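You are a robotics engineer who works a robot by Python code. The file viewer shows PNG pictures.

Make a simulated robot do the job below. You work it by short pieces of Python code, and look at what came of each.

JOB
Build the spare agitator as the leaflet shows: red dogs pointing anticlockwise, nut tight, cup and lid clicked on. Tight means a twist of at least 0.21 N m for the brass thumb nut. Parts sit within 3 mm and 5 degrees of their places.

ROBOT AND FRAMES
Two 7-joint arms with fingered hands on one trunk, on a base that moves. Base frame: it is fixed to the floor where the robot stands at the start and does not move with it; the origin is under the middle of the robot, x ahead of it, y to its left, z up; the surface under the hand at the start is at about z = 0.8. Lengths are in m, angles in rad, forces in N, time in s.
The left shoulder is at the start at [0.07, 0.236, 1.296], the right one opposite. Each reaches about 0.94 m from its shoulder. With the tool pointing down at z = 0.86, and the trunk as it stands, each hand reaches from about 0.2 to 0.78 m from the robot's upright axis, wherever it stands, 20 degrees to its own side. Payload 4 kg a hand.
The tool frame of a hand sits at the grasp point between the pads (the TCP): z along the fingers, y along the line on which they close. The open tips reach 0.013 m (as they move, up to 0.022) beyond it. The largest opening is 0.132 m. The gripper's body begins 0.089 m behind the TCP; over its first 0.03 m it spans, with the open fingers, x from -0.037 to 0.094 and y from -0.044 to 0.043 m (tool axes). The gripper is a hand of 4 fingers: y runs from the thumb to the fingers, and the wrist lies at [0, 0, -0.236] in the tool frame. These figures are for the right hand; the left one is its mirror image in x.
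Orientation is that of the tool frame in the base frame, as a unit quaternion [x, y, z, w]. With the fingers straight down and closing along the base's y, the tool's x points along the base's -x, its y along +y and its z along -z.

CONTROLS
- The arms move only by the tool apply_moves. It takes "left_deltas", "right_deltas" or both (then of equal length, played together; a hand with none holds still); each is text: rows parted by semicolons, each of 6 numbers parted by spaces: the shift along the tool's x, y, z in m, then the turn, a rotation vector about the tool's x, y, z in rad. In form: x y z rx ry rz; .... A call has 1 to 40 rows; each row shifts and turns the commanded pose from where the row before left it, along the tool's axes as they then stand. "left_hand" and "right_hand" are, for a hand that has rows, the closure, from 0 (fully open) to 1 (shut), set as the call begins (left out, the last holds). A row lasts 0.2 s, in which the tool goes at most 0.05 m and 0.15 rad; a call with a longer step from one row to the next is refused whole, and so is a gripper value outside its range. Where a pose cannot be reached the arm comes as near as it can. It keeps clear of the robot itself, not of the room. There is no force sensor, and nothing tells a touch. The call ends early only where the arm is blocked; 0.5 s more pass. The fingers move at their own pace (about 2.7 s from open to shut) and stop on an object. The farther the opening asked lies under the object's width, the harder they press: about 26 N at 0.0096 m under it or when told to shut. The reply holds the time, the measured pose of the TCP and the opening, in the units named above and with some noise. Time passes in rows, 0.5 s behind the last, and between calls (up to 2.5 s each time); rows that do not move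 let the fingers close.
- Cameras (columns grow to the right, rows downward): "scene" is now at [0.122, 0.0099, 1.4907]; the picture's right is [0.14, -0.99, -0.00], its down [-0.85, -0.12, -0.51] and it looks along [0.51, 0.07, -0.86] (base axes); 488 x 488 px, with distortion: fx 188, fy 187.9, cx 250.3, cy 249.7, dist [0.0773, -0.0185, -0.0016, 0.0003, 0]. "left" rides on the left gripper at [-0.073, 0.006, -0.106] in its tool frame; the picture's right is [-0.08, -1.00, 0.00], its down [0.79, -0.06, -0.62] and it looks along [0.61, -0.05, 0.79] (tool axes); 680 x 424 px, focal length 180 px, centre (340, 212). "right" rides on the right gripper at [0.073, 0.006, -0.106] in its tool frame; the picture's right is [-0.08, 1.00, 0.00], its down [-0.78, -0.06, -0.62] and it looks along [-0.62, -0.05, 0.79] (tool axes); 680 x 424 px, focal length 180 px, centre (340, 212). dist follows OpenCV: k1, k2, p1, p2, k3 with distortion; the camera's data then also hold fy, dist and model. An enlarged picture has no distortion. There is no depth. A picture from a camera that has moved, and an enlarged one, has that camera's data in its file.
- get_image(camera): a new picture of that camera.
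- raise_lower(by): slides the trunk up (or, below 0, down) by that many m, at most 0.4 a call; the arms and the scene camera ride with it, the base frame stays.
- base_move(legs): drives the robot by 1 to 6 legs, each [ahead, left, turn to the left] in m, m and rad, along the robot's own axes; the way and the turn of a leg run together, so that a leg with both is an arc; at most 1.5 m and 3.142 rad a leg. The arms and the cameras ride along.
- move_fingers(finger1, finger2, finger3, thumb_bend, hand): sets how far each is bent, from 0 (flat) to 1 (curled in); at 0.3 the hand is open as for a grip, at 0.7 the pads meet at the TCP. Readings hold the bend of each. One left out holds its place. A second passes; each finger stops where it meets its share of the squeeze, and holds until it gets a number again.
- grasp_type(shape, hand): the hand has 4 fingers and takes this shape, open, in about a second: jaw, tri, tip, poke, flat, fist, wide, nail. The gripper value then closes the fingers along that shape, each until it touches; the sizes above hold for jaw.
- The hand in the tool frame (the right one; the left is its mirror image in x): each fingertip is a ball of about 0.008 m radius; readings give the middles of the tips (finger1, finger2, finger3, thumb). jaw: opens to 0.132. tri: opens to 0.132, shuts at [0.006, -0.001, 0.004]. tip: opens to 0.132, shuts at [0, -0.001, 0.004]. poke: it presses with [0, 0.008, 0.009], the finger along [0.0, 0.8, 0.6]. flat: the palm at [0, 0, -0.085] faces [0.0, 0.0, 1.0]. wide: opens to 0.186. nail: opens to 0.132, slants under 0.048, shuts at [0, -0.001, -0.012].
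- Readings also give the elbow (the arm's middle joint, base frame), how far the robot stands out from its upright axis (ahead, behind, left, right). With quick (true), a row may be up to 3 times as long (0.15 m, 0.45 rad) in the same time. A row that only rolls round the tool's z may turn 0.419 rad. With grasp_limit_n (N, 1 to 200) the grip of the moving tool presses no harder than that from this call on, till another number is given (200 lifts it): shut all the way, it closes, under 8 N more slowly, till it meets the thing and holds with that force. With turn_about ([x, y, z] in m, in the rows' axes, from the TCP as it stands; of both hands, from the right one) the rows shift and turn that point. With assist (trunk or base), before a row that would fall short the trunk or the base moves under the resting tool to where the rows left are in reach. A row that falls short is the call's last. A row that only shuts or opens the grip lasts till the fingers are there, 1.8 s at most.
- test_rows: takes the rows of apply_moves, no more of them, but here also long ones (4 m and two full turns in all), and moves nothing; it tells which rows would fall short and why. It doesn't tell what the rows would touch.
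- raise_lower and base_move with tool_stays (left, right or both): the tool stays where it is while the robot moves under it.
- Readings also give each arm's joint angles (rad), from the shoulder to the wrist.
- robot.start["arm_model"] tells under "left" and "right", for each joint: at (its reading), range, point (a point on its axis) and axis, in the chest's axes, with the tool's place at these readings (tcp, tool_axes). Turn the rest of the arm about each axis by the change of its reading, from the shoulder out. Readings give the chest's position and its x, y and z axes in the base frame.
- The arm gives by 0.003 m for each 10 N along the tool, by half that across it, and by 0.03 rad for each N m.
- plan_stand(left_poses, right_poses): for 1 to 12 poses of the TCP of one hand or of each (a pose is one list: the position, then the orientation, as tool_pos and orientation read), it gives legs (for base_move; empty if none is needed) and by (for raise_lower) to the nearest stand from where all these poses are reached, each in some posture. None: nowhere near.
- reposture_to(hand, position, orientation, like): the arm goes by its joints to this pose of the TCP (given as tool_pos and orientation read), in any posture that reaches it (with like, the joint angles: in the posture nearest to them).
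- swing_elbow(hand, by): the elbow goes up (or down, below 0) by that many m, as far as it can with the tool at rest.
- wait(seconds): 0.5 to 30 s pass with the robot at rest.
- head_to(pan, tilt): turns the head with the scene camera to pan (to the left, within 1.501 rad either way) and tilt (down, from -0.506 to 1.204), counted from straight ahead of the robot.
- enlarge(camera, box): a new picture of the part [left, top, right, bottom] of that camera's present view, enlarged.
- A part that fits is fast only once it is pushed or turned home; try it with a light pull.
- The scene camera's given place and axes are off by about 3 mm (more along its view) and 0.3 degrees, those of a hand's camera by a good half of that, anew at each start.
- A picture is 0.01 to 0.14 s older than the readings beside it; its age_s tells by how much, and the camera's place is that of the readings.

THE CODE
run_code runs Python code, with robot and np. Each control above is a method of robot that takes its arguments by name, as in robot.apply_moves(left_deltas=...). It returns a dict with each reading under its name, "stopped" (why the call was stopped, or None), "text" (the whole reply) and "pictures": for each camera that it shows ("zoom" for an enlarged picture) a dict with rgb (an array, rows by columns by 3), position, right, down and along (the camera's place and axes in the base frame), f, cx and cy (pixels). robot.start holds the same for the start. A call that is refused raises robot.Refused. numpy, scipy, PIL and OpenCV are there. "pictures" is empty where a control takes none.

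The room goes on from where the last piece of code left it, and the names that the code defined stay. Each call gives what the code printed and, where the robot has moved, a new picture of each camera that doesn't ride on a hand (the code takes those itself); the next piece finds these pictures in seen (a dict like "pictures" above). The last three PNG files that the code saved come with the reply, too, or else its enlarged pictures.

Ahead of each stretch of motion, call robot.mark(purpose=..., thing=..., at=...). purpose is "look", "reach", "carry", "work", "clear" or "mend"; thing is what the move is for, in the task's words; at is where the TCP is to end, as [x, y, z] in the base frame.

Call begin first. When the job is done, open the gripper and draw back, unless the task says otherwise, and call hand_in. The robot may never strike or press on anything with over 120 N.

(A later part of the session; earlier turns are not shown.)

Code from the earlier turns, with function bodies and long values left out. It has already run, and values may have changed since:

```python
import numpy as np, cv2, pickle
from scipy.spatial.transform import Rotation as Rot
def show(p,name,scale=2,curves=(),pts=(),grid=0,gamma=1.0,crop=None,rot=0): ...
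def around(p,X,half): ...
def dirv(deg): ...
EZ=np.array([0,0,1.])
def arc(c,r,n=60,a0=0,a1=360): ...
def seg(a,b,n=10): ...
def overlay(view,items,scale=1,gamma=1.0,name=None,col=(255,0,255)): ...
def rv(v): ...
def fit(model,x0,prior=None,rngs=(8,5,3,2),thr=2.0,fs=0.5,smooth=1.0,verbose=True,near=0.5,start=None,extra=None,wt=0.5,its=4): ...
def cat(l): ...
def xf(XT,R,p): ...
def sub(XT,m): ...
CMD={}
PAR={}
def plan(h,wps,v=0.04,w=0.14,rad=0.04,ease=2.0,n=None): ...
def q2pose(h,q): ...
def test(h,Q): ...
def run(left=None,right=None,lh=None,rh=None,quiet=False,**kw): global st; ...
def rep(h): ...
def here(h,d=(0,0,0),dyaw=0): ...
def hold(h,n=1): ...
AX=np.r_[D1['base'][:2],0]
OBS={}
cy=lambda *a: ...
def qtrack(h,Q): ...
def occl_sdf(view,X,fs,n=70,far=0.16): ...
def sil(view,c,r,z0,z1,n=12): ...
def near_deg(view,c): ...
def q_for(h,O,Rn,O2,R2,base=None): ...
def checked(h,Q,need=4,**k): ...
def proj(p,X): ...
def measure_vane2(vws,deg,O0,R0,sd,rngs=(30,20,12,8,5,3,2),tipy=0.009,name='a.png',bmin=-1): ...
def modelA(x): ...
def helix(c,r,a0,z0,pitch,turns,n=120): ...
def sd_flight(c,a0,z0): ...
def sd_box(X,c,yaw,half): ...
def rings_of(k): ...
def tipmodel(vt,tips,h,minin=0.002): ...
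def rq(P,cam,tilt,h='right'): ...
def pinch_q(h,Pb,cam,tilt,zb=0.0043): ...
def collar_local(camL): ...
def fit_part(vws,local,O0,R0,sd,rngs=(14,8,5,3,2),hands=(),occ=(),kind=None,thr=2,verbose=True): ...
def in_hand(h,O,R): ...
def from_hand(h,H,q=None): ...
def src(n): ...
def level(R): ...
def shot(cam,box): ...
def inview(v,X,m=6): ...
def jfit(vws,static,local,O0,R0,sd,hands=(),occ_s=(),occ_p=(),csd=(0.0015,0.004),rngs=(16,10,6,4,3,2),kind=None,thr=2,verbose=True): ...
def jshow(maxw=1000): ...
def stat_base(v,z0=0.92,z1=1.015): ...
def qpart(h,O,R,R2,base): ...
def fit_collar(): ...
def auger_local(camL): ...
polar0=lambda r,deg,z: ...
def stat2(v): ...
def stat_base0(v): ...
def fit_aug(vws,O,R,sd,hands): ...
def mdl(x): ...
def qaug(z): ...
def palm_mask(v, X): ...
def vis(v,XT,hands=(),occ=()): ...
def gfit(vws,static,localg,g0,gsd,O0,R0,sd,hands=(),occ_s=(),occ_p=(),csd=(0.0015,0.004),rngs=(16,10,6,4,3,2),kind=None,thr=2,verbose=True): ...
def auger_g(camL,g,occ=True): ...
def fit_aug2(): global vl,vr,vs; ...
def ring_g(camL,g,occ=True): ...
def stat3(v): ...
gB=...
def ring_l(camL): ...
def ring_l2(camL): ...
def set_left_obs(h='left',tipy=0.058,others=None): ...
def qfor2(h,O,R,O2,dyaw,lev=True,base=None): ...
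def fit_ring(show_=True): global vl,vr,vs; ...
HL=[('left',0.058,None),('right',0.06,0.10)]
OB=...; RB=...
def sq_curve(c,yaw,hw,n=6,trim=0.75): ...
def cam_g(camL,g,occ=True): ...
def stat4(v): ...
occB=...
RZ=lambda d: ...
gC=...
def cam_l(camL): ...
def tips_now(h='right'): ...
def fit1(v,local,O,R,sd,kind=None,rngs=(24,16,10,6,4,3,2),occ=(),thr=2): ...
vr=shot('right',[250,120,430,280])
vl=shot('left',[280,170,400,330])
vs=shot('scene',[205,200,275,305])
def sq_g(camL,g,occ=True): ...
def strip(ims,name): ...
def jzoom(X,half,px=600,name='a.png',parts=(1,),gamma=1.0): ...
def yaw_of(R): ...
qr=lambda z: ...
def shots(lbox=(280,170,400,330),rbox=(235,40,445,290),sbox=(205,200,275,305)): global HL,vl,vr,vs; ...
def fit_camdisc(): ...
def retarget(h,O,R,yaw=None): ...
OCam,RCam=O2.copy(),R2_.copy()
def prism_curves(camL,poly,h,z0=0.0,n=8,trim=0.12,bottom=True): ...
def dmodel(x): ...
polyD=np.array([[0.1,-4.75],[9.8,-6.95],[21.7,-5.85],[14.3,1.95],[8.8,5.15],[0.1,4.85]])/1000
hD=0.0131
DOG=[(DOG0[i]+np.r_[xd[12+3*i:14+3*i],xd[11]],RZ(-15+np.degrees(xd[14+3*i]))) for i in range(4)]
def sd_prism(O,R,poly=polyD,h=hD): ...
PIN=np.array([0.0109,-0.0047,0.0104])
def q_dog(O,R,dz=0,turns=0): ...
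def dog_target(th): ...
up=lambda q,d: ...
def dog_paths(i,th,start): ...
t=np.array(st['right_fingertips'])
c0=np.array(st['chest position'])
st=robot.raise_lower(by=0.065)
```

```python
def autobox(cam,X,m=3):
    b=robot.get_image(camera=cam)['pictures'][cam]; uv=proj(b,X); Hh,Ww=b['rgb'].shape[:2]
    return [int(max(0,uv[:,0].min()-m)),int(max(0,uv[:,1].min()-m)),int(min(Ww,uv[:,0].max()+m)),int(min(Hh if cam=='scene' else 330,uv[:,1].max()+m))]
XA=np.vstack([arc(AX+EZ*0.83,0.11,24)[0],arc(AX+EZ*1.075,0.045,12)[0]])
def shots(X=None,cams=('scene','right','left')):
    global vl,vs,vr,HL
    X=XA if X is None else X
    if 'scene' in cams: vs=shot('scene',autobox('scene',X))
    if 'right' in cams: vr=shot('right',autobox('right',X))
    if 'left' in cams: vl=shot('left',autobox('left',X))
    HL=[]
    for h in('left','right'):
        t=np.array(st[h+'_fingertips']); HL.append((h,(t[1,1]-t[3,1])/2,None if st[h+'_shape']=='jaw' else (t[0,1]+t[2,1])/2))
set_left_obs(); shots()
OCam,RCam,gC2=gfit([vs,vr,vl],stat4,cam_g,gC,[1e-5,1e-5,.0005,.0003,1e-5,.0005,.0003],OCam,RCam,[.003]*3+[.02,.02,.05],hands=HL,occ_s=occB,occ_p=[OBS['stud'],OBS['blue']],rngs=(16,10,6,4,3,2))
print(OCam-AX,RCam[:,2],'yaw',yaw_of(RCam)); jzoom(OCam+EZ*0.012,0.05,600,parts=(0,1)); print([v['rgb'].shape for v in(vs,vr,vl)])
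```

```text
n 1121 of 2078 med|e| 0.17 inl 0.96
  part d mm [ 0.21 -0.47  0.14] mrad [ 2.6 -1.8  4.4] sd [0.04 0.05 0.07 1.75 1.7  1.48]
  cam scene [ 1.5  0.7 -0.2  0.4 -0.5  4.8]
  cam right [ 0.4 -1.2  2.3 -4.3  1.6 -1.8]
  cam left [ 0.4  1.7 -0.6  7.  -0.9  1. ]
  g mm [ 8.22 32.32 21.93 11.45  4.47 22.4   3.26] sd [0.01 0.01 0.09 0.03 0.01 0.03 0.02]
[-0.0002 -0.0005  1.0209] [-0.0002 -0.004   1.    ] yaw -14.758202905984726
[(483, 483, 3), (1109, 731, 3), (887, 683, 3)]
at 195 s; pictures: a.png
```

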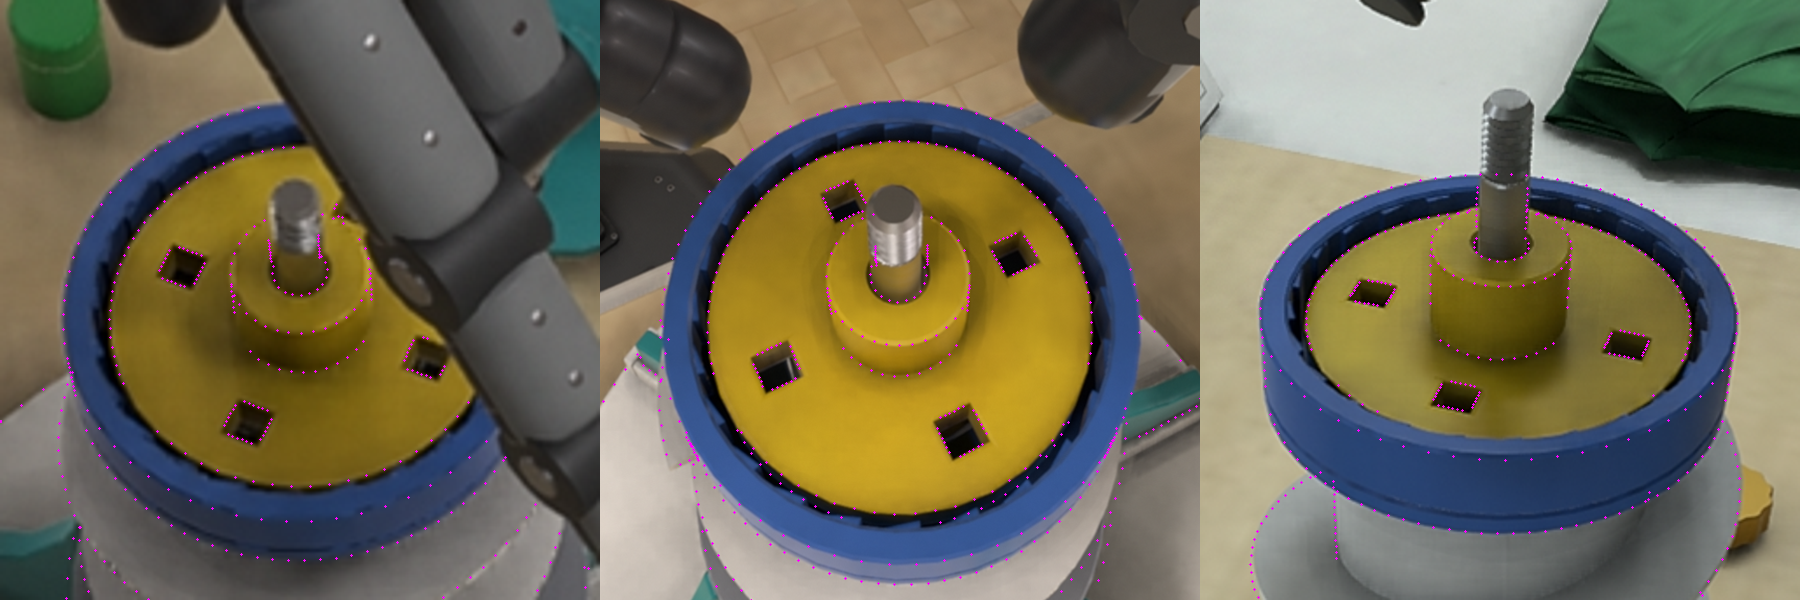

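```python
gC=gC2.copy(); ZCT=OCam[2]+gC[0]
def dog_target(th):
    th=th+(yaw_of(RCam)+15); R=RZ(th+90); return np.r_[OCam[:2],0]+dirv(th)*gC[5]+EZ*ZCT-R@PEG,R
PEG=np.array([0.005,0,0])
def dog_l(camL): return prism_curves(camL,polyD,hD,n=10)
def reach_dog(i,dz=0.0025,lift=0.0):
    qg=q_dog(*DOG[i],dz=dz); start=PAR['right'].copy(); wps=[]
    if lift: start=up(start,lift); wps.append(start)
    w=up(qg,0.06); w[:2]+=[0.004,0.008]
    m=start+(qg-start)*0.42; m[2]=start[2]-0.004
    return plan('right',wps+[m,w,qg],v=0.045,w=0.148,rad=0.03),qg
Q,qg=reach_dog(0); print(len(Q)); checked('right',Q,need=3,tipy=0.0245,others=0.10,top=6)
robot.mark(purpose='reach',thing='red dog',at=[float(x) for x in qg[:3]])
run(right=np.vstack([Q,Q[-1:]]),grasp_limit_n=6); print(st['right_fingertips'])
def dog_in_tool(i,O=None,R=None,sd=[.003]*3+[.003,.003,.02],name='a.png'):
    global vr
    vr=shot('right',[270,140,410,270]); O,R=DOG[i] if O is None else (O,R)
    O,R=fit1(vr,dog_l,O,R,sd,kind='red',rngs=(24,16,10,6,4)); Hd=in_hand('right',O,R)
    pin=Hd[0]+Hd[1]@PIN; T=Hd[0]+Hd[1]@np.r_[polyD[2],hD]; B=Hd[0]+Hd[1]@np.array([0,-0.0026,hD])
    print('  tool mm: pinch pt',(pin*1000).round(2),'tip top',(T*1000).round(2),'blunt top',(B*1000).round(2),'up',Hd[1][:,2].round(3))
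    overlay(vr,[fit1.m],scale=1.2).save(name); return O,R
Ov,Rv=dog_in_tool(0)
```

```text
13
  clear: [(np.float64(5.1), 'dog0', 'row12', '[0, -26, 4]'), (np.float64(5.1), 'holder', 'row12', '[0, 24, 5]'), (np.float64(13.9), 'board', 'row12', '[0, -26, 4]'), (np.float64(21.0), 'nut', 'row12', '[0, -26, 4]'), (np.float64(25.2), 'stud', 'row1.5', '[0, -26, 4]'), (np.float64(32.5), 'dog1', 'row12', '[0, 24, 5]')]
right t 198.4 pos [ 0.3517 -0.0831  0.8388] err mm [-2.6 -1.2  1.6] mrad [-0.8  1.7 -0.6] grip 0.0317 q [ 1.42  0.25 -2.24  2.15 -1.03 -0.5   0.6 ] chest z 1.3587
[[0.0237, 0.1005, -0.0098], [-0.0004, 0.0239, 0.0057], [-0.0234, 0.0991, -0.0087], [0.0001, -0.0268, 0.0032]]
  n 88 of 110 med|e| 0.26 inl 0.86
  d mm [-0.36 -0.57  0.64] mrad [-0.9 -0.6 -2.4]
  tool mm: pinch pt [0.68 0.16 6.15] tip top [  0.72 -10.7    3.44] blunt top [-0.3  11.22  3.46] up [-0.001  0.001 -1.   ]
at 198 s; pictures: scene, a.png
```

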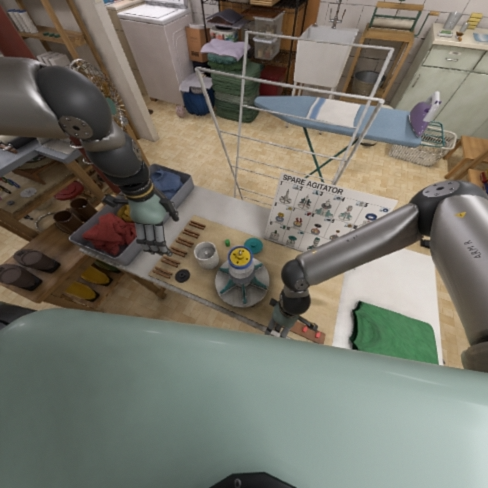

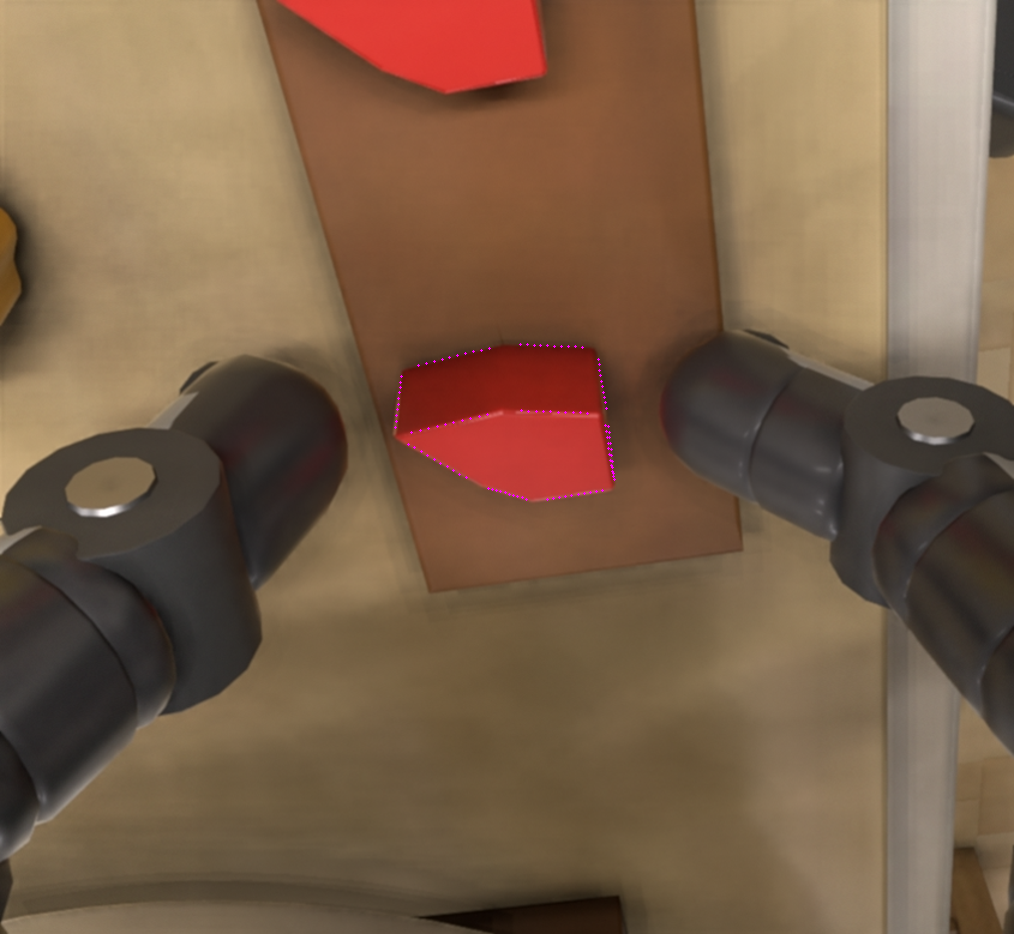

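```python
def close_on_dog(O,R,ztop=0.0018):
    Hd=in_hand('right',O,R); T=Hd[0]+Hd[1]@np.r_[polyD[2],hD]; B=Hd[0]+Hd[1]@np.array([0,-0.0026,hD])
    d=np.array([0.7*T[0]+0.3*(B[0]+0.0006),(T[1]+B[1])/2+0.0005,(T[2]+B[2])/2-ztop]); print('  shift tool mm',(d*1000).round(2))
    q=here('right',CMD['right'][1]@d)
    run(right=np.array([q,q])); run(right=hold('right',1),rh=1.0,grasp_limit_n=6); print(st['right_fingertips'],st['right_bend'])
close_on_dog(Ov,Rv)
Ov2,Rv2=dog_in_tool(0,Ov,Rv,sd=[.002]*3+[.05,.05,.05])
```

```text
shift tool mm [0.6  0.76 1.65]
right t 198.9 pos [ 0.351  -0.0835  0.8368] err mm [-2.3 -1.3  1.2] mrad [-0.8  1.7  1.1] grip 0.0317 q [ 1.41  0.25 -2.24  2.14 -1.02 -0.5   0.6 ] chest z 1.3587
right t 200.0 pos [ 0.3512 -0.0834  0.837 ] err mm [-2.1 -1.2  1.4] mrad [-0.8  1.7  1.1] grip 0.0173 q [ 1.41  0.25 -2.24  2.14 -1.02 -0.5   0.6 ] chest z 1.3587
[[0.023, 0.0959, -0.007], [0.0001, 0.016, 0.0042], [-0.0234, 0.0991, -0.0087], [0.0002, -0.0206, 0.0044]] [0.06, 0.65, 0.05, 0.64]
  n 68 of 83 med|e| 0.13 inl 0.96
  d mm [-0.06  0.54 -0.26] mrad [-13.2  -6.4 -19.8]
  tool mm: pinch pt [-0.28 -0.17  4.6 ] tip top [ -0.06 -11.     1.77] blunt top [-1.5  10.89  2.04] up [-0.011  0.011 -1.   ]
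at 200 s; pictures: scene, a.png
```

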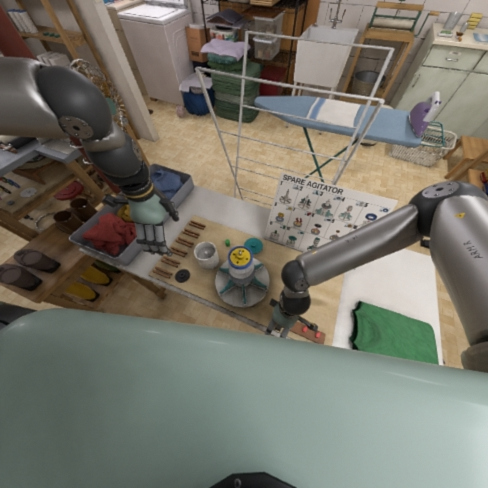

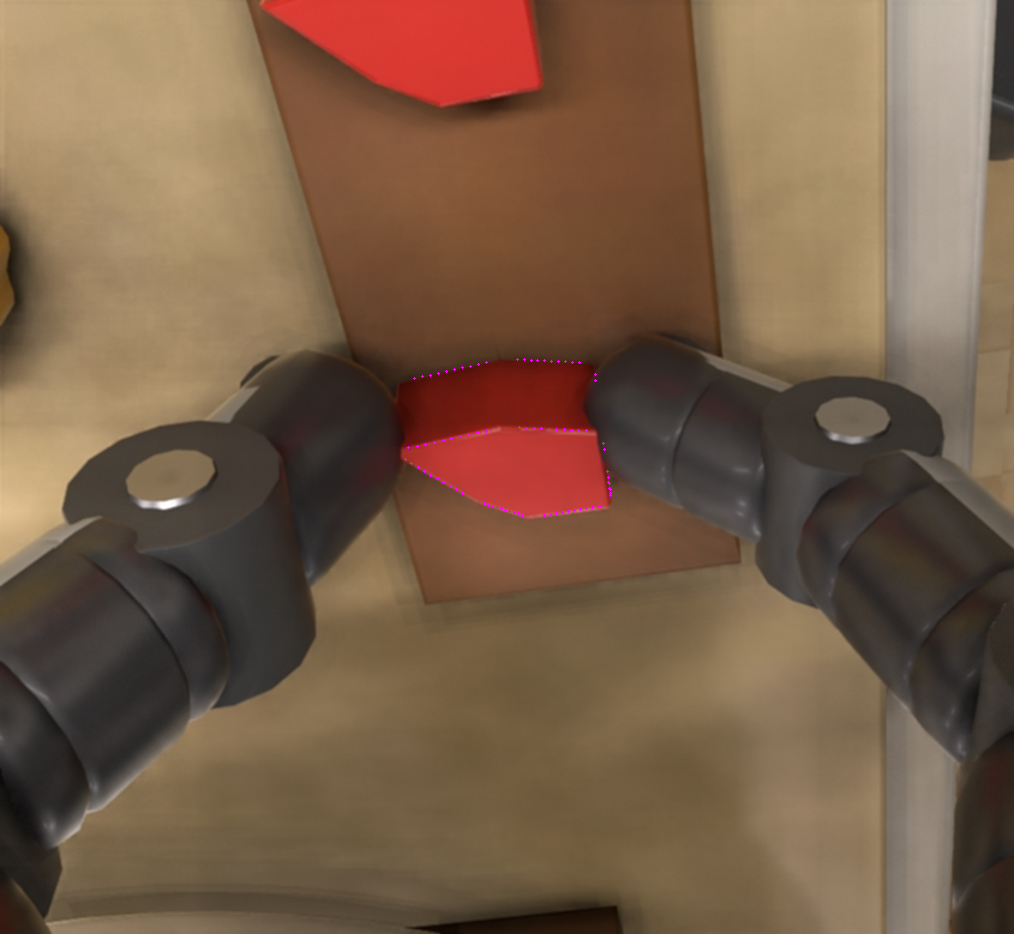

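```python
HD=in_hand('right',Ov2,Rv2)
qp=q_dog(*dog_target(75))
robot.mark(purpose='carry',thing='red dog',at=[float(x) for x in qp[:3]])
q=PAR['right'].copy(); run(right=np.array([up(q,d) for d in(0.003,0.009,0.017,0.022)])); print(st['right_fingertips'])
O,R=from_hand('right',HD); Ov3,Rv3=dog_in_tool(0,O,R,sd=[.002]*3+[.05,.05,.05])
vl=shot('left',autobox('left',np.array([O+[a,b,c] for a in(-.03,.04) for b in(-.03,.03) for c in(-.03,.03)]))); show(vl,'b.png',scale=5,rot=180)
```

```text
right t 201.3 pos [ 0.3505 -0.0819  0.8593] err mm [-2.8  0.3  1.7] mrad [-0.8  1.7  1.1] grip 0.0173 q [ 1.46  0.25 -2.22  2.2  -1.05 -0.48  0.66] chest z 1.3606
[[0.0231, 0.0842, 0.0014], [0.0001, 0.016, 0.0042], [-0.0241, 0.079, 0.0028], [-0.0005, -0.0188, 0.003]]
  n 50 of 75 med|e| 0.13 inl 0.96
  d mm [-0.05 -0.03  0.51] mrad [ -5.1  -1.3 -10.6]
  tool mm: pinch pt [-0.17 -0.06  4.04] tip top [  0.16 -10.88   1.18] blunt top [-1.52 11.    1.52] up [-0.015  0.014 -1.   ]
at 201 s; pictures: scene, a.png
```

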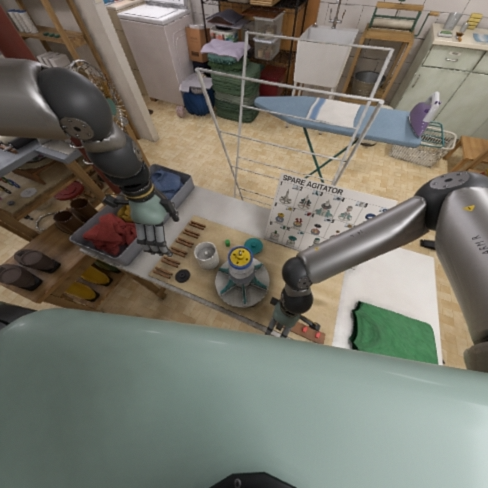

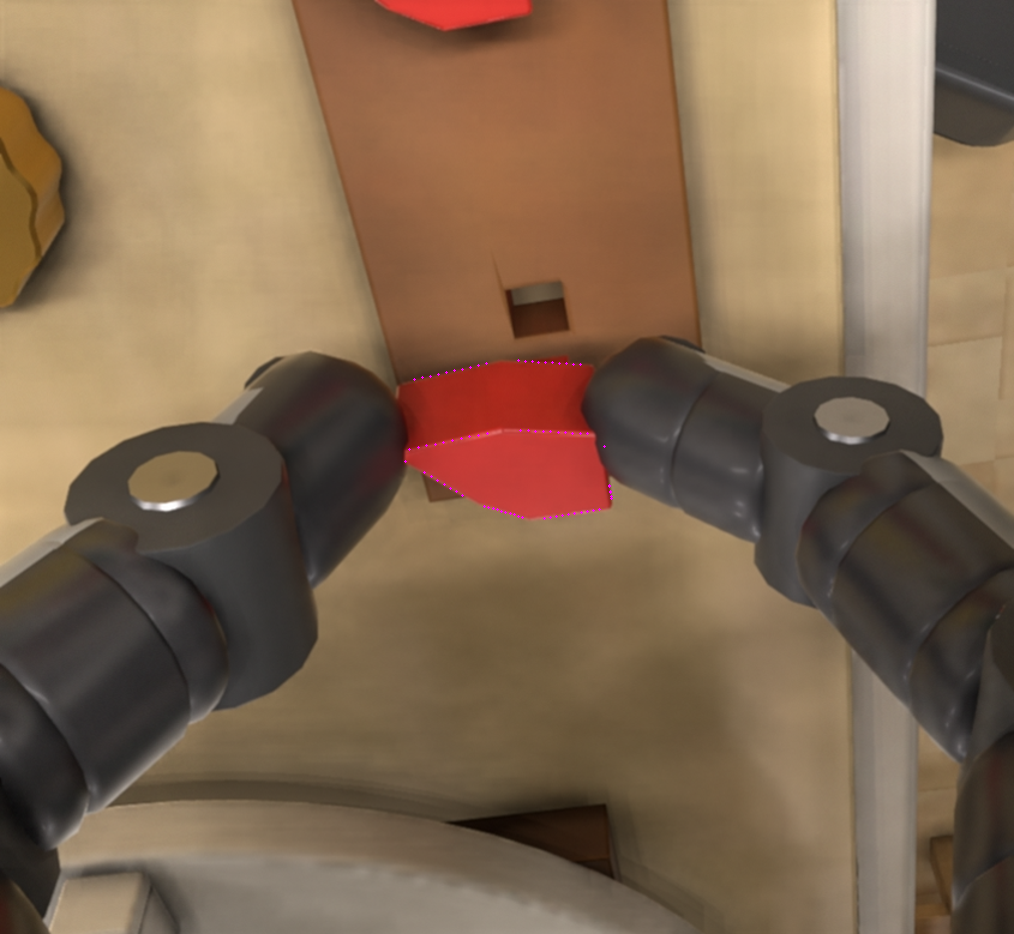

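```python
# peg place from the holder's empty hole, against the next dog in the same picture
def hole_from_holder(i,j):
    v=shot('right',[280,70,400,230]); O,R=fit1(v,dog_l,*DOG[j],[.003]*3+[.002,.002,.002],kind='red',rngs=(24,16,10,6,4))
    dR=R@DOG[j][1].T; Oi=O+dR@(DOG[i][0]-DOG[j][0]); Ri=dR@DOG[i][1]
    def mdl(x): return [(v,xf(sq_curve([0.005+x[0],x[1],0],0,0.0032+x[2],8),Ri,Oi))]
    x=fit(mdl,np.zeros(3),[.002,.002,.0005],rngs=(14,10,6,4,3)); print('hole in dog frame mm',(np.array([0.005,0,0.0032])+x)*1000); overlay(v,[mdl(x)[0][1],fit1.m],scale=1).save('b.png')
hole_from_holder(0,1)
def carry_dog(i,th,O,R,dz=0.013):
    Ot,Rt=dog_target(th); dy=(yaw_of(Rt)-yaw_of(R)+135)%360-135
    qq=lambda d:qfor2('right',O,R,Ot+EZ*d,dy)
    q0=PAR['right'].copy(); qe=qq(dz); qh=qq(0.062)
    m=q0+(qh-q0)*0.68; m[2]=qh[2]-0.004; w=q0+(qh-q0)*0.1; w[2]=q0[2]+0.045
    qh[3]=qe[3]-(qe[3]-q0[3])*0.04
    return plan('right',[w,m,qh,qe],v=0.042,w=0.148,rad=0.025)
def held_dog(Hd): return np.vstack([np.c_[polyD,np.zeros(6)],np.c_[polyD,np.full(6,hD)],[[0.005,0,-0.007]]])@Hd[1].T+Hd[0]
OBS.pop('dog0'); HD=in_hand('right',Ov3,Rv3)
Q=carry_dog(0,75,Ov3,Rv3); print(len(Q),Q[-1].round(4)); checked('right',Q,need=4,tipy=0.018,others=0.08,held=held_dog(HD),top=6)
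run(right=np.vstack([Q,Q[-1:]])); print(st['right_fingertips'])
shots(); O,R=from_hand('right',HD)
ims=[]
for v in(vs,vr,vl):
    c=around(v,O+R@PEG-EZ*0.003,0.028); im=overlay(c,[xf(dog_l((v['position']-O)@R),R,O)],scale=600/c['rgb'].shape[1]); ims.append(im if v['cam']=='scene' else im.rotate(180))
strip(ims,'a.png')
```

```text
n 77 of 110 med|e| 0.31 inl 0.82
  d mm [-0.15 -0.25  1.85] mrad [-0.6  0.3 -0.1]
  n 25 of 32 med|e| 0.12 inl 1.00
hole in dog frame mm [ 6.1728 -0.7809  3.5156]
24 [  0.4803   0.1094   1.0536 431.1197   0.      -0.0183  -0.0058  -0.0052]
  clear: [(np.float64(4.7), 'camhub', 'row23', 'held'), (np.float64(6.2), 'cam', 'row23', 'held'), (np.float64(10.2), 'stud', 'row21.5', 'held'), (np.float64(10.5), 'blue', 'row23', 'held'), (np.float64(12.8), 'square', 'row23', 'held'), (np.float64(13.8), 'shaft', 'row23', 'held')]
right t 206.7 pos [0.4769 0.1084 1.0543] err mm [-3.4 -1.   0.7] mrad [ 3.5  2.5 -1.9] grip 0.0173 q [ 2.08 -0.2  -2.04  1.76 -0.93  0.38 -2.41] chest z 1.3602
[[0.0231, 0.0842, 0.0014], [0.0001, 0.016, 0.0042], [-0.0241, 0.079, 0.0028], [-0.0005, -0.0188, 0.003]]
at 207 s; pictures: scene, b.png, a.png
```

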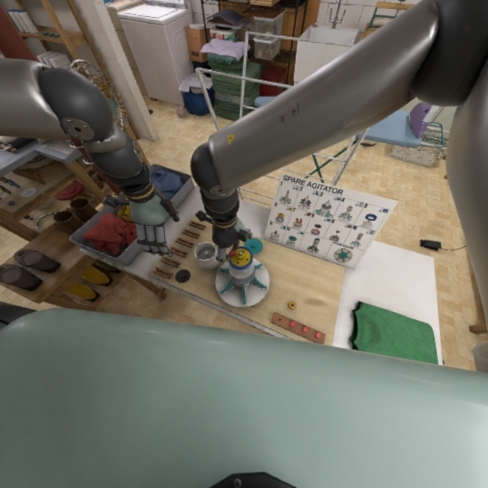

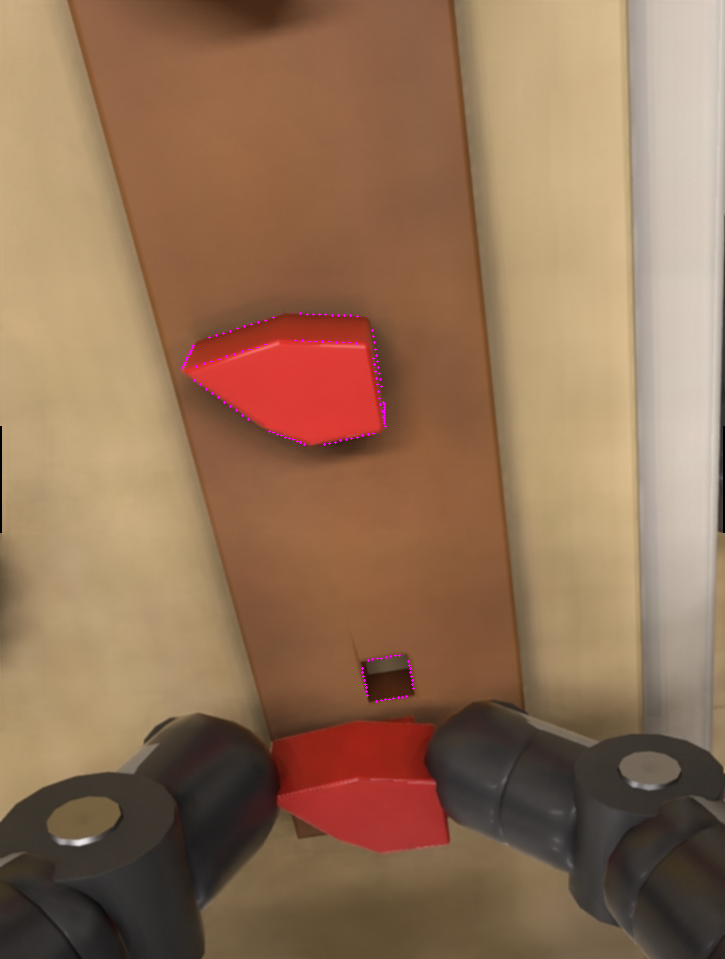

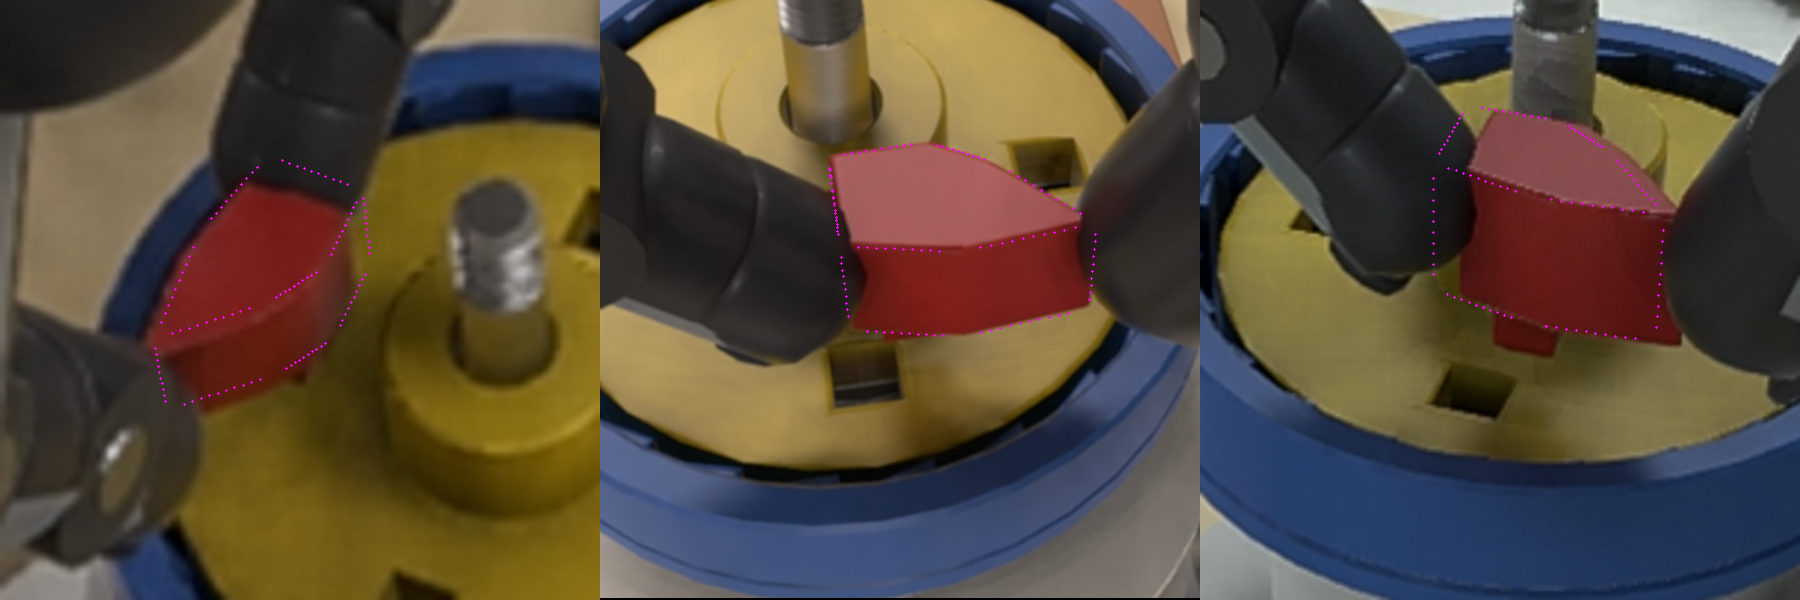

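```python
def stat5(v):
    L,m=cam_g((v['position']-OCam)@RCam,gC); L=sub(L,m); return cat([stat4(v),xf(L,RCam,OCam),xf(sub(L,(np.linalg.norm(L[0][:,:2],axis=1)<0.028)),RCam,OCam)])
def dog_g(camL,g,occ=True):
    px,py,hw,ln,h=g; B=prism_curves(camL,polyD,h,n=10)
    sqp=np.array([[px-hw,py-hw],[px+hw,py-hw],[px+hw,py+hw],[px-hw,py+hw]]); l=[]
    P=np.c_[sqp,np.zeros(4)]; c0=np.array([0.006,0,0]); 
    fr=[np.cross(P[(i+1)%4]-P[i],EZ)@(camL-c0)>0 for i in range(4)]
    for i in range(4):
        a,b=P[i],P[(i+1)%4]
        if fr[i]: l.append(seg(a+(b-a)*.15-EZ*ln,b-(b-a)*.15-EZ*ln,8))
        if fr[i]!=fr[i-1]: l.append(seg(a-EZ*0.0005,a-EZ*(ln-0.0005),12))
    Pg=cat(l); XT=cat([B,Pg])
    if not occ: return XT,None
    m=np.r_[np.ones(len(B[0]),bool),~occl_sdf(dict(position=camL),Pg[0],[lambda X:sd_prism(np.zeros(3),np.eye(3))(X)-0.0006],far=0.04)]
    return XT,m
gD=[0.006,-0.0003,0.0028,0.005,hD]
placed=[]
def fit_dog(O,R,gsd=[1e-5]*5,rngs=(24,16,10,6,4,3,2),px=600):
    global gD
    occ_s=occB+[sd_prism(O,R),cy(OCam[:2],0.0112,1.03,1.0425),cy(OCam[:2],0.032,1.021,1.0285)]+[sd_prism(*p) for p in placed]
    O2,R2,g=gfit([vs,vr,vl],stat5,dog_g,gD,gsd,O,R,[.003]*3+[.05,.05,.05],hands=HL,occ_s=occ_s,occ_p=[OBS['stud'],OBS['camhub'],OBS['blue'],OBS['cam']]+[sd_prism(*p) for p in placed],rngs=rngs,verbose=True)
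    jzoom(O2+R2@PEG,0.028,px,parts=(0,1)); return O2,R2,g
O2,R2_,g=fit_dog(O+np.array([-0.002,-0.0005,0]),R)
O2,R2_,gD=fit_dog(O2,R2_,gsd=[.001,.001,.0005,.002,.0003],rngs=(8,6,4,3,2))
PEG=np.array([gD[0],gD[1],0])
def dog_err(th,O,R):
    Ot,Rt=dog_target(th); pb=O+R@(PEG-EZ*gD[3])-(Ot+Rt@PEG)
    print('  peg end vs hole mm (tang,inward,z)',(pb@Rt*1000).round(2),'base z',round((O+R@PEG-Ot)[2]*1000,2),'yaw err',round((yaw_of(R)-yaw_of(Rt)+180)%360-180,2),'up',(R[:,2]@Rt).round(3))
dog_err(75,O2,R2_)
```

```text
n 1160 of 2367 med|e| 0.21 inl 0.95
  part d mm [-0.54  1.28 -0.3 ] mrad [ 22.  -16.1  18.2] sd [0.11 0.12 0.13 4.36 7.84 8.36]
  cam scene [ 2.   1.   0.6  1.2 -1.7  1.9]
  cam right [-2.2 -0.   0.4 -0.4 -1.3  3.1]
  cam left [ 0.4  1.4 -0.7  5.4 -1.1  1.5]
  g mm [ 6.  -0.3  2.8  5.  13.1] sd [0.01 0.01 0.01 0.01 0.01]
  n 1057 of 2375 med|e| 0.20 inl 0.93
  part d mm [ 0.47 -0.69 -0.12] mrad [-17.1   0.6  -8.7] sd [ 0.1   0.14  0.18 10.06  9.83 14.1 ]
  cam scene [ 1.8  0.8  0.6  0.8 -1.3  2.7]
  cam right [ 0.3  0.1  0.5  0.1 -3.9 -4.8]
  cam left [ 0.7  1.5 -0.8  5.6 -1.8  1.2]
  g mm [ 5.83  0.59  2.8   6.82 13.18] sd [0.19 0.27 0.1  0.29 0.12]
  peg end vs hole mm (tang,inward,z) [4.37 2.22 5.64] base z 12.47 yaw err 0.55 up [0.008 0.009 1.   ]
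at 207 s; pictures: a.png
```

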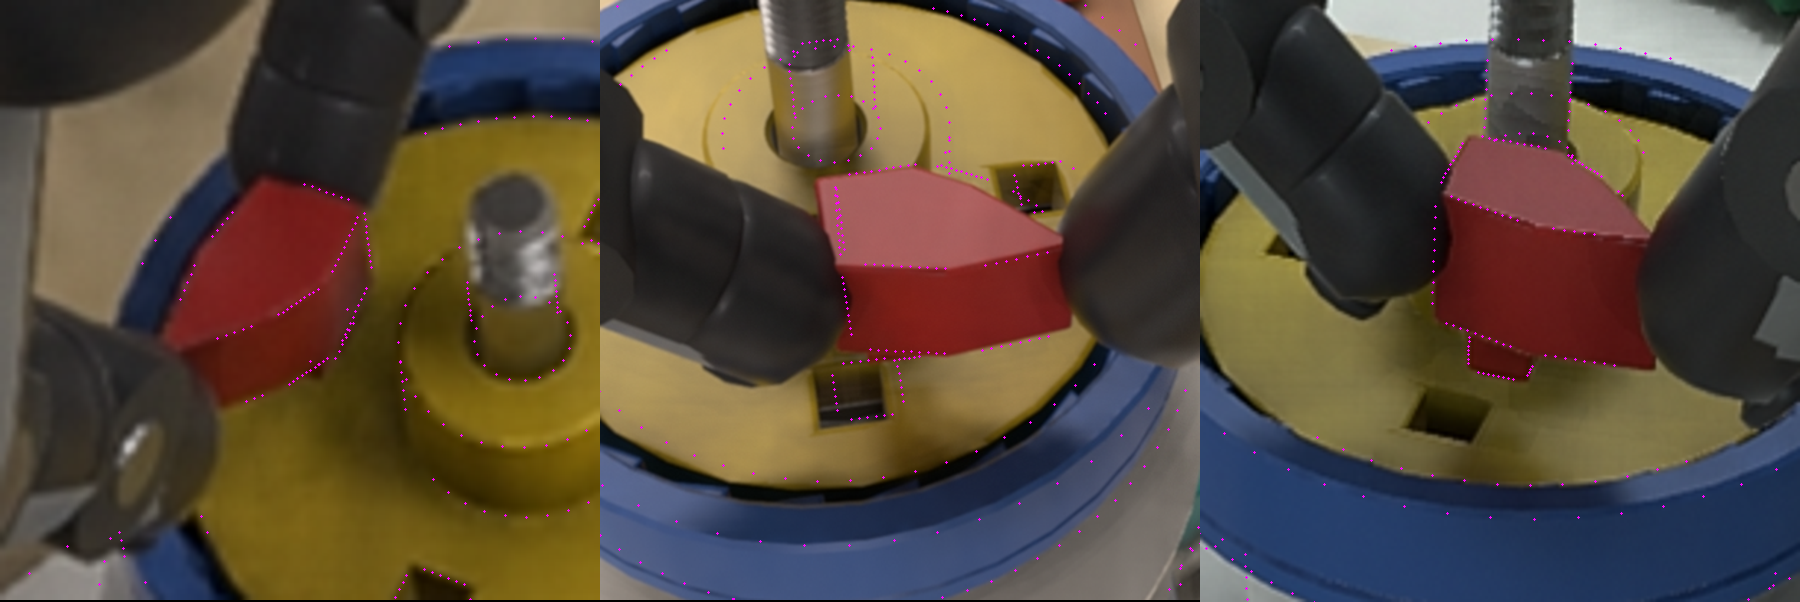

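```python
def keepcams():
    global vs,vr,vl
    for v,_ in jfit.m:
        if v['cam']=='scene': vs=v
        elif v['cam']=='right': vr=v
        else: vl=v
gD=[0.006,0.0,0.0028,0.006,hD]
O2,R2_,g=fit_dog(O+np.array([-0.002,0.0005,0]),R); keepcams()
O2,R2_,gD=fit_dog(O2,R2_,gsd=[.001,.001,.0005,.002,.0003],rngs=(8,6,4,3,2)); keepcams()
PEG=np.array([gD[0],gD[1],0]); dog_err(75,O2,R2_); print(in_hand('right',O2,R2_),HD)
```

```text
n 1189 of 2379 med|e| 0.20 inl 0.93
  part d mm [-0.05 -0.43 -0.66] mrad [ 16.9 -13.8  -3.6] sd [0.09 0.1  0.11 4.41 6.95 8.12]
  cam scene [ 2.   0.9  0.7  1.1 -1.7  2.2]
  cam right [-2.3 -0.   0.5 -0.5 -0.4  1.5]
  cam left [ 0.8  1.1 -0.6  4.9 -2.   1.2]
  g mm [ 6.   0.   2.8  6.  13.1] sd [0.01 0.01 0.01 0.01 0.01]
  n 1240 of 2397 med|e| 0.19 inl 0.93
  part d mm [-0.25  0.23  0.04] mrad [14.  2.  3.] sd [0.1  0.12 0.15 6.48 8.11 7.92]
  cam scene [ 0.6  0.4  0.4  0.6 -1.  -0.8]
  cam right [-0.1  0.1  0.   0.3  0.8 -1.4]
  cam left [ 0.2  0.3 -0.1  0.8 -0.6  0.2]
  g mm [ 5.47  0.59  2.78  6.61 12.97] sd [0.17 0.24 0.09 0.27 0.09]
  peg end vs hole mm (tang,inward,z) [4.36 1.85 5.71] base z 12.31 yaw err -0.04 up [-0.002  0.033  0.999]
(array([-0.0044,  0.0087,  0.0153]), array([[-0.0713, -0.9963, -0.0484],
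       [-0.9974,  0.0707,  0.0132],
       [-0.0097,  0.0492, -0.9987]])) (array([-0.0039,  0.011 ,  0.0147]), array([[-0.072 , -0.9973, -0.0153],
       [-0.9973,  0.0718,  0.0143],
       [-0.0132,  0.0163, -0.9998]]))
at 207 s; pictures: a.png
```

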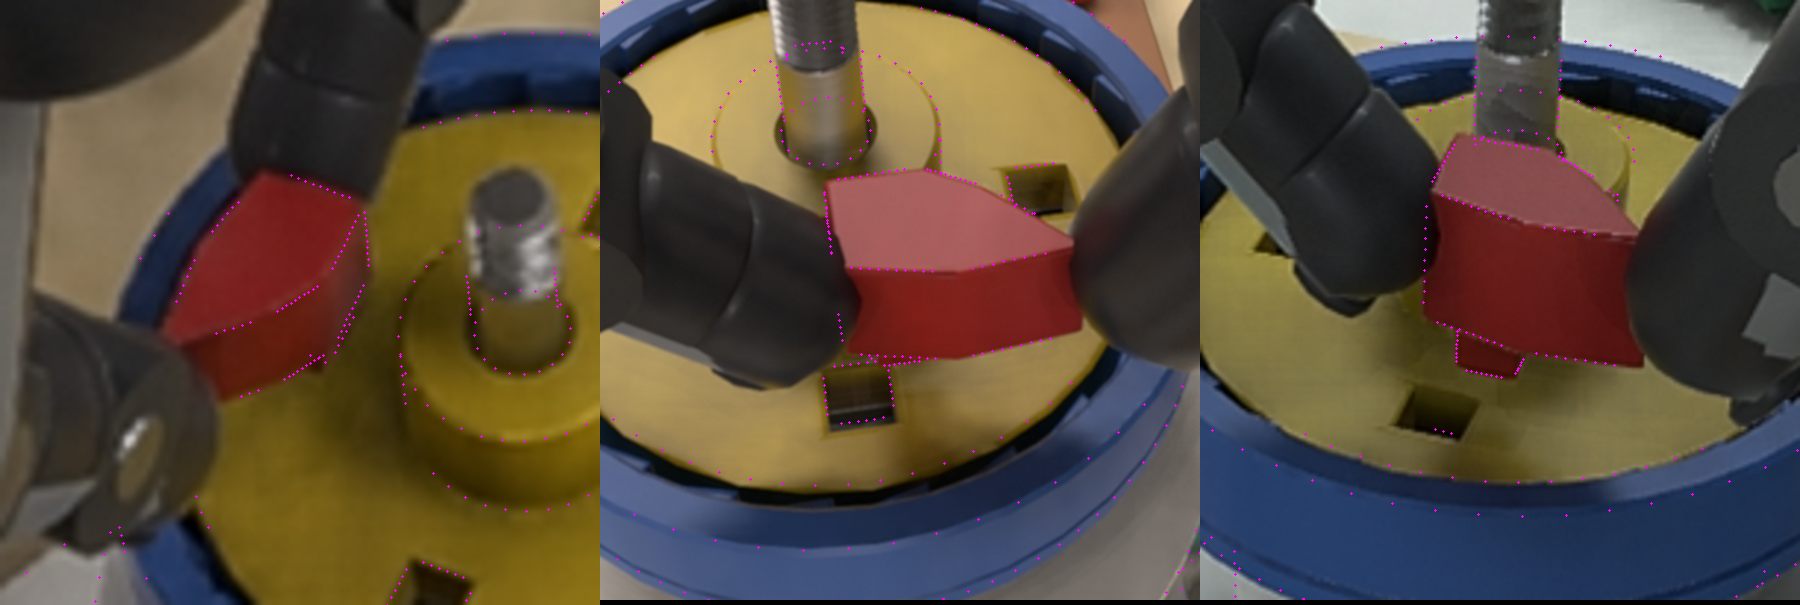

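```python
def stat_top(v):
    L,m=cam_g((v['position']-OCam)@RCam,gC); r=np.linalg.norm(L[0][:,:2],axis=1); L=sub(L,m&(L[0][:,2]>0.004)&(r>0.006))
    nd=near_deg(v,AX)
    holes=cat([sq_curve(dirv(90*k)*gC[5]+EZ*gC[0],0,gC[6],14) for k in range(4)])
    holes=sub(holes,~occl_sdf(dict(position=(v['position']-OCam)@RCam),holes[0],[cy([0,0],0.0117,0,0.022),cy([0,0],0.0045,0,0.047)],far=0.08))
    return cat([xf(L,RCam,OCam),xf(holes,RCam,OCam),xf(arc([0,0,gB[0]],gB[1],90,nd+80,nd+280),RB,OB),xf(arc([0,0,0.0003],gB[1],40,nd-70,nd+70),RB,OB),sil(v,AX,0.004,1.046,1.054,10)])
def fit_dog2(O,R,gsd=[1e-5]*5,px=600,rsd=0.03):
    occ_s=[sd_prism(O,R),cy(OCam[:2],0.0112,1.03,1.0425),OBS['stud'],lambda X:OBS['blue'](X)+0.0003]+[sd_prism(*p) for p in placed]
    O2,R2,g=gfit([vs,vr,vl],stat_top,dog_g,gD,gsd,O,R,[.002]*3+[rsd]*3,hands=HL,occ_s=occ_s,occ_p=[OBS['stud'],OBS['camhub'],OBS['blue'],OBS['cam']]+[sd_prism(*p) for p in placed],rngs=(10,6,4,3,2),csd=(0.0008,0.002))
    keepcams(); jzoom(O2+R2@PEG,0.028,px,parts=(0,1)); return O2,R2,g
O2,R2_,gD=fit_dog2(O2,R2_,gsd=[.0005,.0005,.0003,.001,.0003]); PEG=np.array([gD[0],gD[1],0]); dog_err(75,O2,R2_)
```

```text
n 829 of 1338 med|e| 0.14 inl 0.97
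  part d mm [-0.49  0.28  0.34] mrad [ 3.4  5.3 -0.1] sd [0.1  0.13 0.15 6.53 7.99 8.77]
  cam scene [-0.  -0.1 -0.2 -0.1  0.2 -0.3]
  cam right [-0.1  0.2 -0.6  0.2  0.2 -0. ]
  cam left [-0.2 -0.   0.5 -1.  -0.9 -0.3]
  g mm [ 5.41  0.61  2.78  6.58 12.93] sd [0.16 0.21 0.08 0.25 0.11]
  peg end vs hole mm (tang,inward,z) [4.88 1.71 6.11] base z 12.68 yaw err -0.05 up [-0.008  0.035  0.999]
at 207 s; pictures: a.png
```

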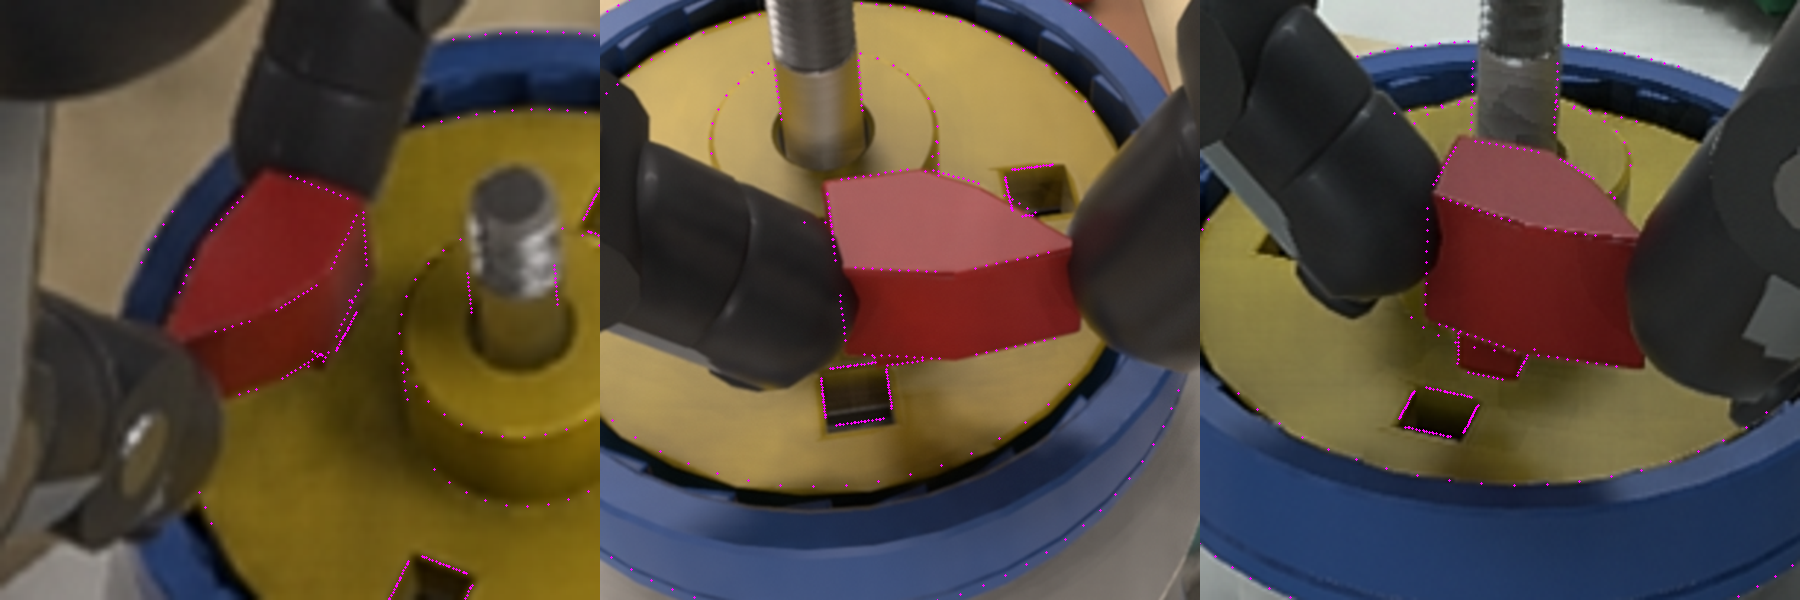

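```python
gC[5]=0.02255; gC[6]=0.0034
def dog_goal(th,O,R,levf=0.6):
    Ot,Rt=dog_target(th); base=PAR['right'].copy()
    dR=rv(Rot.from_matrix(level(R)@R.T).as_rotvec()*levf); R2=dR@R; R2=RZ((yaw_of(Rt)-yaw_of(R2)+180)%360-180)@R2
    return lambda dz:q_for('right',O,R,Ot+Rt@PEG+EZ*dz-R2@(PEG-EZ*0.004)-EZ*0.004,R2,base=base)
HD=in_hand('right',O2,R2_); qd=dog_goal(75,O2,R2_)
run(right=np.array([qd(z) for z in(0.0105,0.0085,0.0085)]))
def measure_dog(th,gsd=[1e-5]*5):
    global HD,gD,PEG
    shots(); O,R=from_hand('right',HD)
    O2,R2,_=fit_dog(O,R); keepcams(); O2,R2,gD=fit_dog2(O2,R2,gsd=gsd); PEG=np.array([gD[0],gD[1],0]); dog_err(th,O2,R2); HD=in_hand('right',O2,R2); return O2,R2
O2,R2_=measure_dog(75)
```

```text
right t 207.6 pos [0.4833 0.1094 1.0504] err mm [-2.2 -1.   1.1] mrad [-0.6  3.5  1. ] grip 0.0173 q [ 2.08 -0.22 -2.06  1.73 -0.94  0.4  -2.44] chest z 1.3602
  n 1181 of 2420 med|e| 0.21 inl 0.95
  part d mm [ 0.31 -0.38  0.73] mrad [ 1.8 -0.4  8.2] sd [0.07 0.11 0.11 4.21 5.61 7.73]
  cam scene [ 1.6  1.5  0.3  1.7 -1.6  1.8]
  cam right [-2.5  0.6 -0.4 -2.3  4.1  1.7]
  cam left [ 0.2  1.5 -1.   6.  -0.4  1.3]
  g mm [ 5.41  0.61  2.78  6.58 12.93] sd [0.01 0.01 0.01 0.01 0.01]
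  n 800 of 1328 med|e| 0.18 inl 0.98
  part d mm [-0.1  -0.23  0.09] mrad [-2.9 -1.9 -0.5] sd [0.07 0.1  0.11 4.24 5.75 8.24]
  cam scene [ 0.   0.1 -0.2  0.1  0.2 -0.2]
  cam right [ 0.1  0.1  0.8 -0.7 -0.8  0.5]
  cam left [ 0.   0.1 -0.   0.1 -0.3  0.1]
  g mm [ 5.41  0.61  2.78  6.58 12.93] sd [0.01 0.01 0.01 0.01 0.01]
  peg end vs hole mm (tang,inward,z) [-0.39  0.6   2.72] base z 9.3 yaw err 0.45 up [-0.001  0.013  1.   ]
at 208 s; pictures: scene, a.png
```

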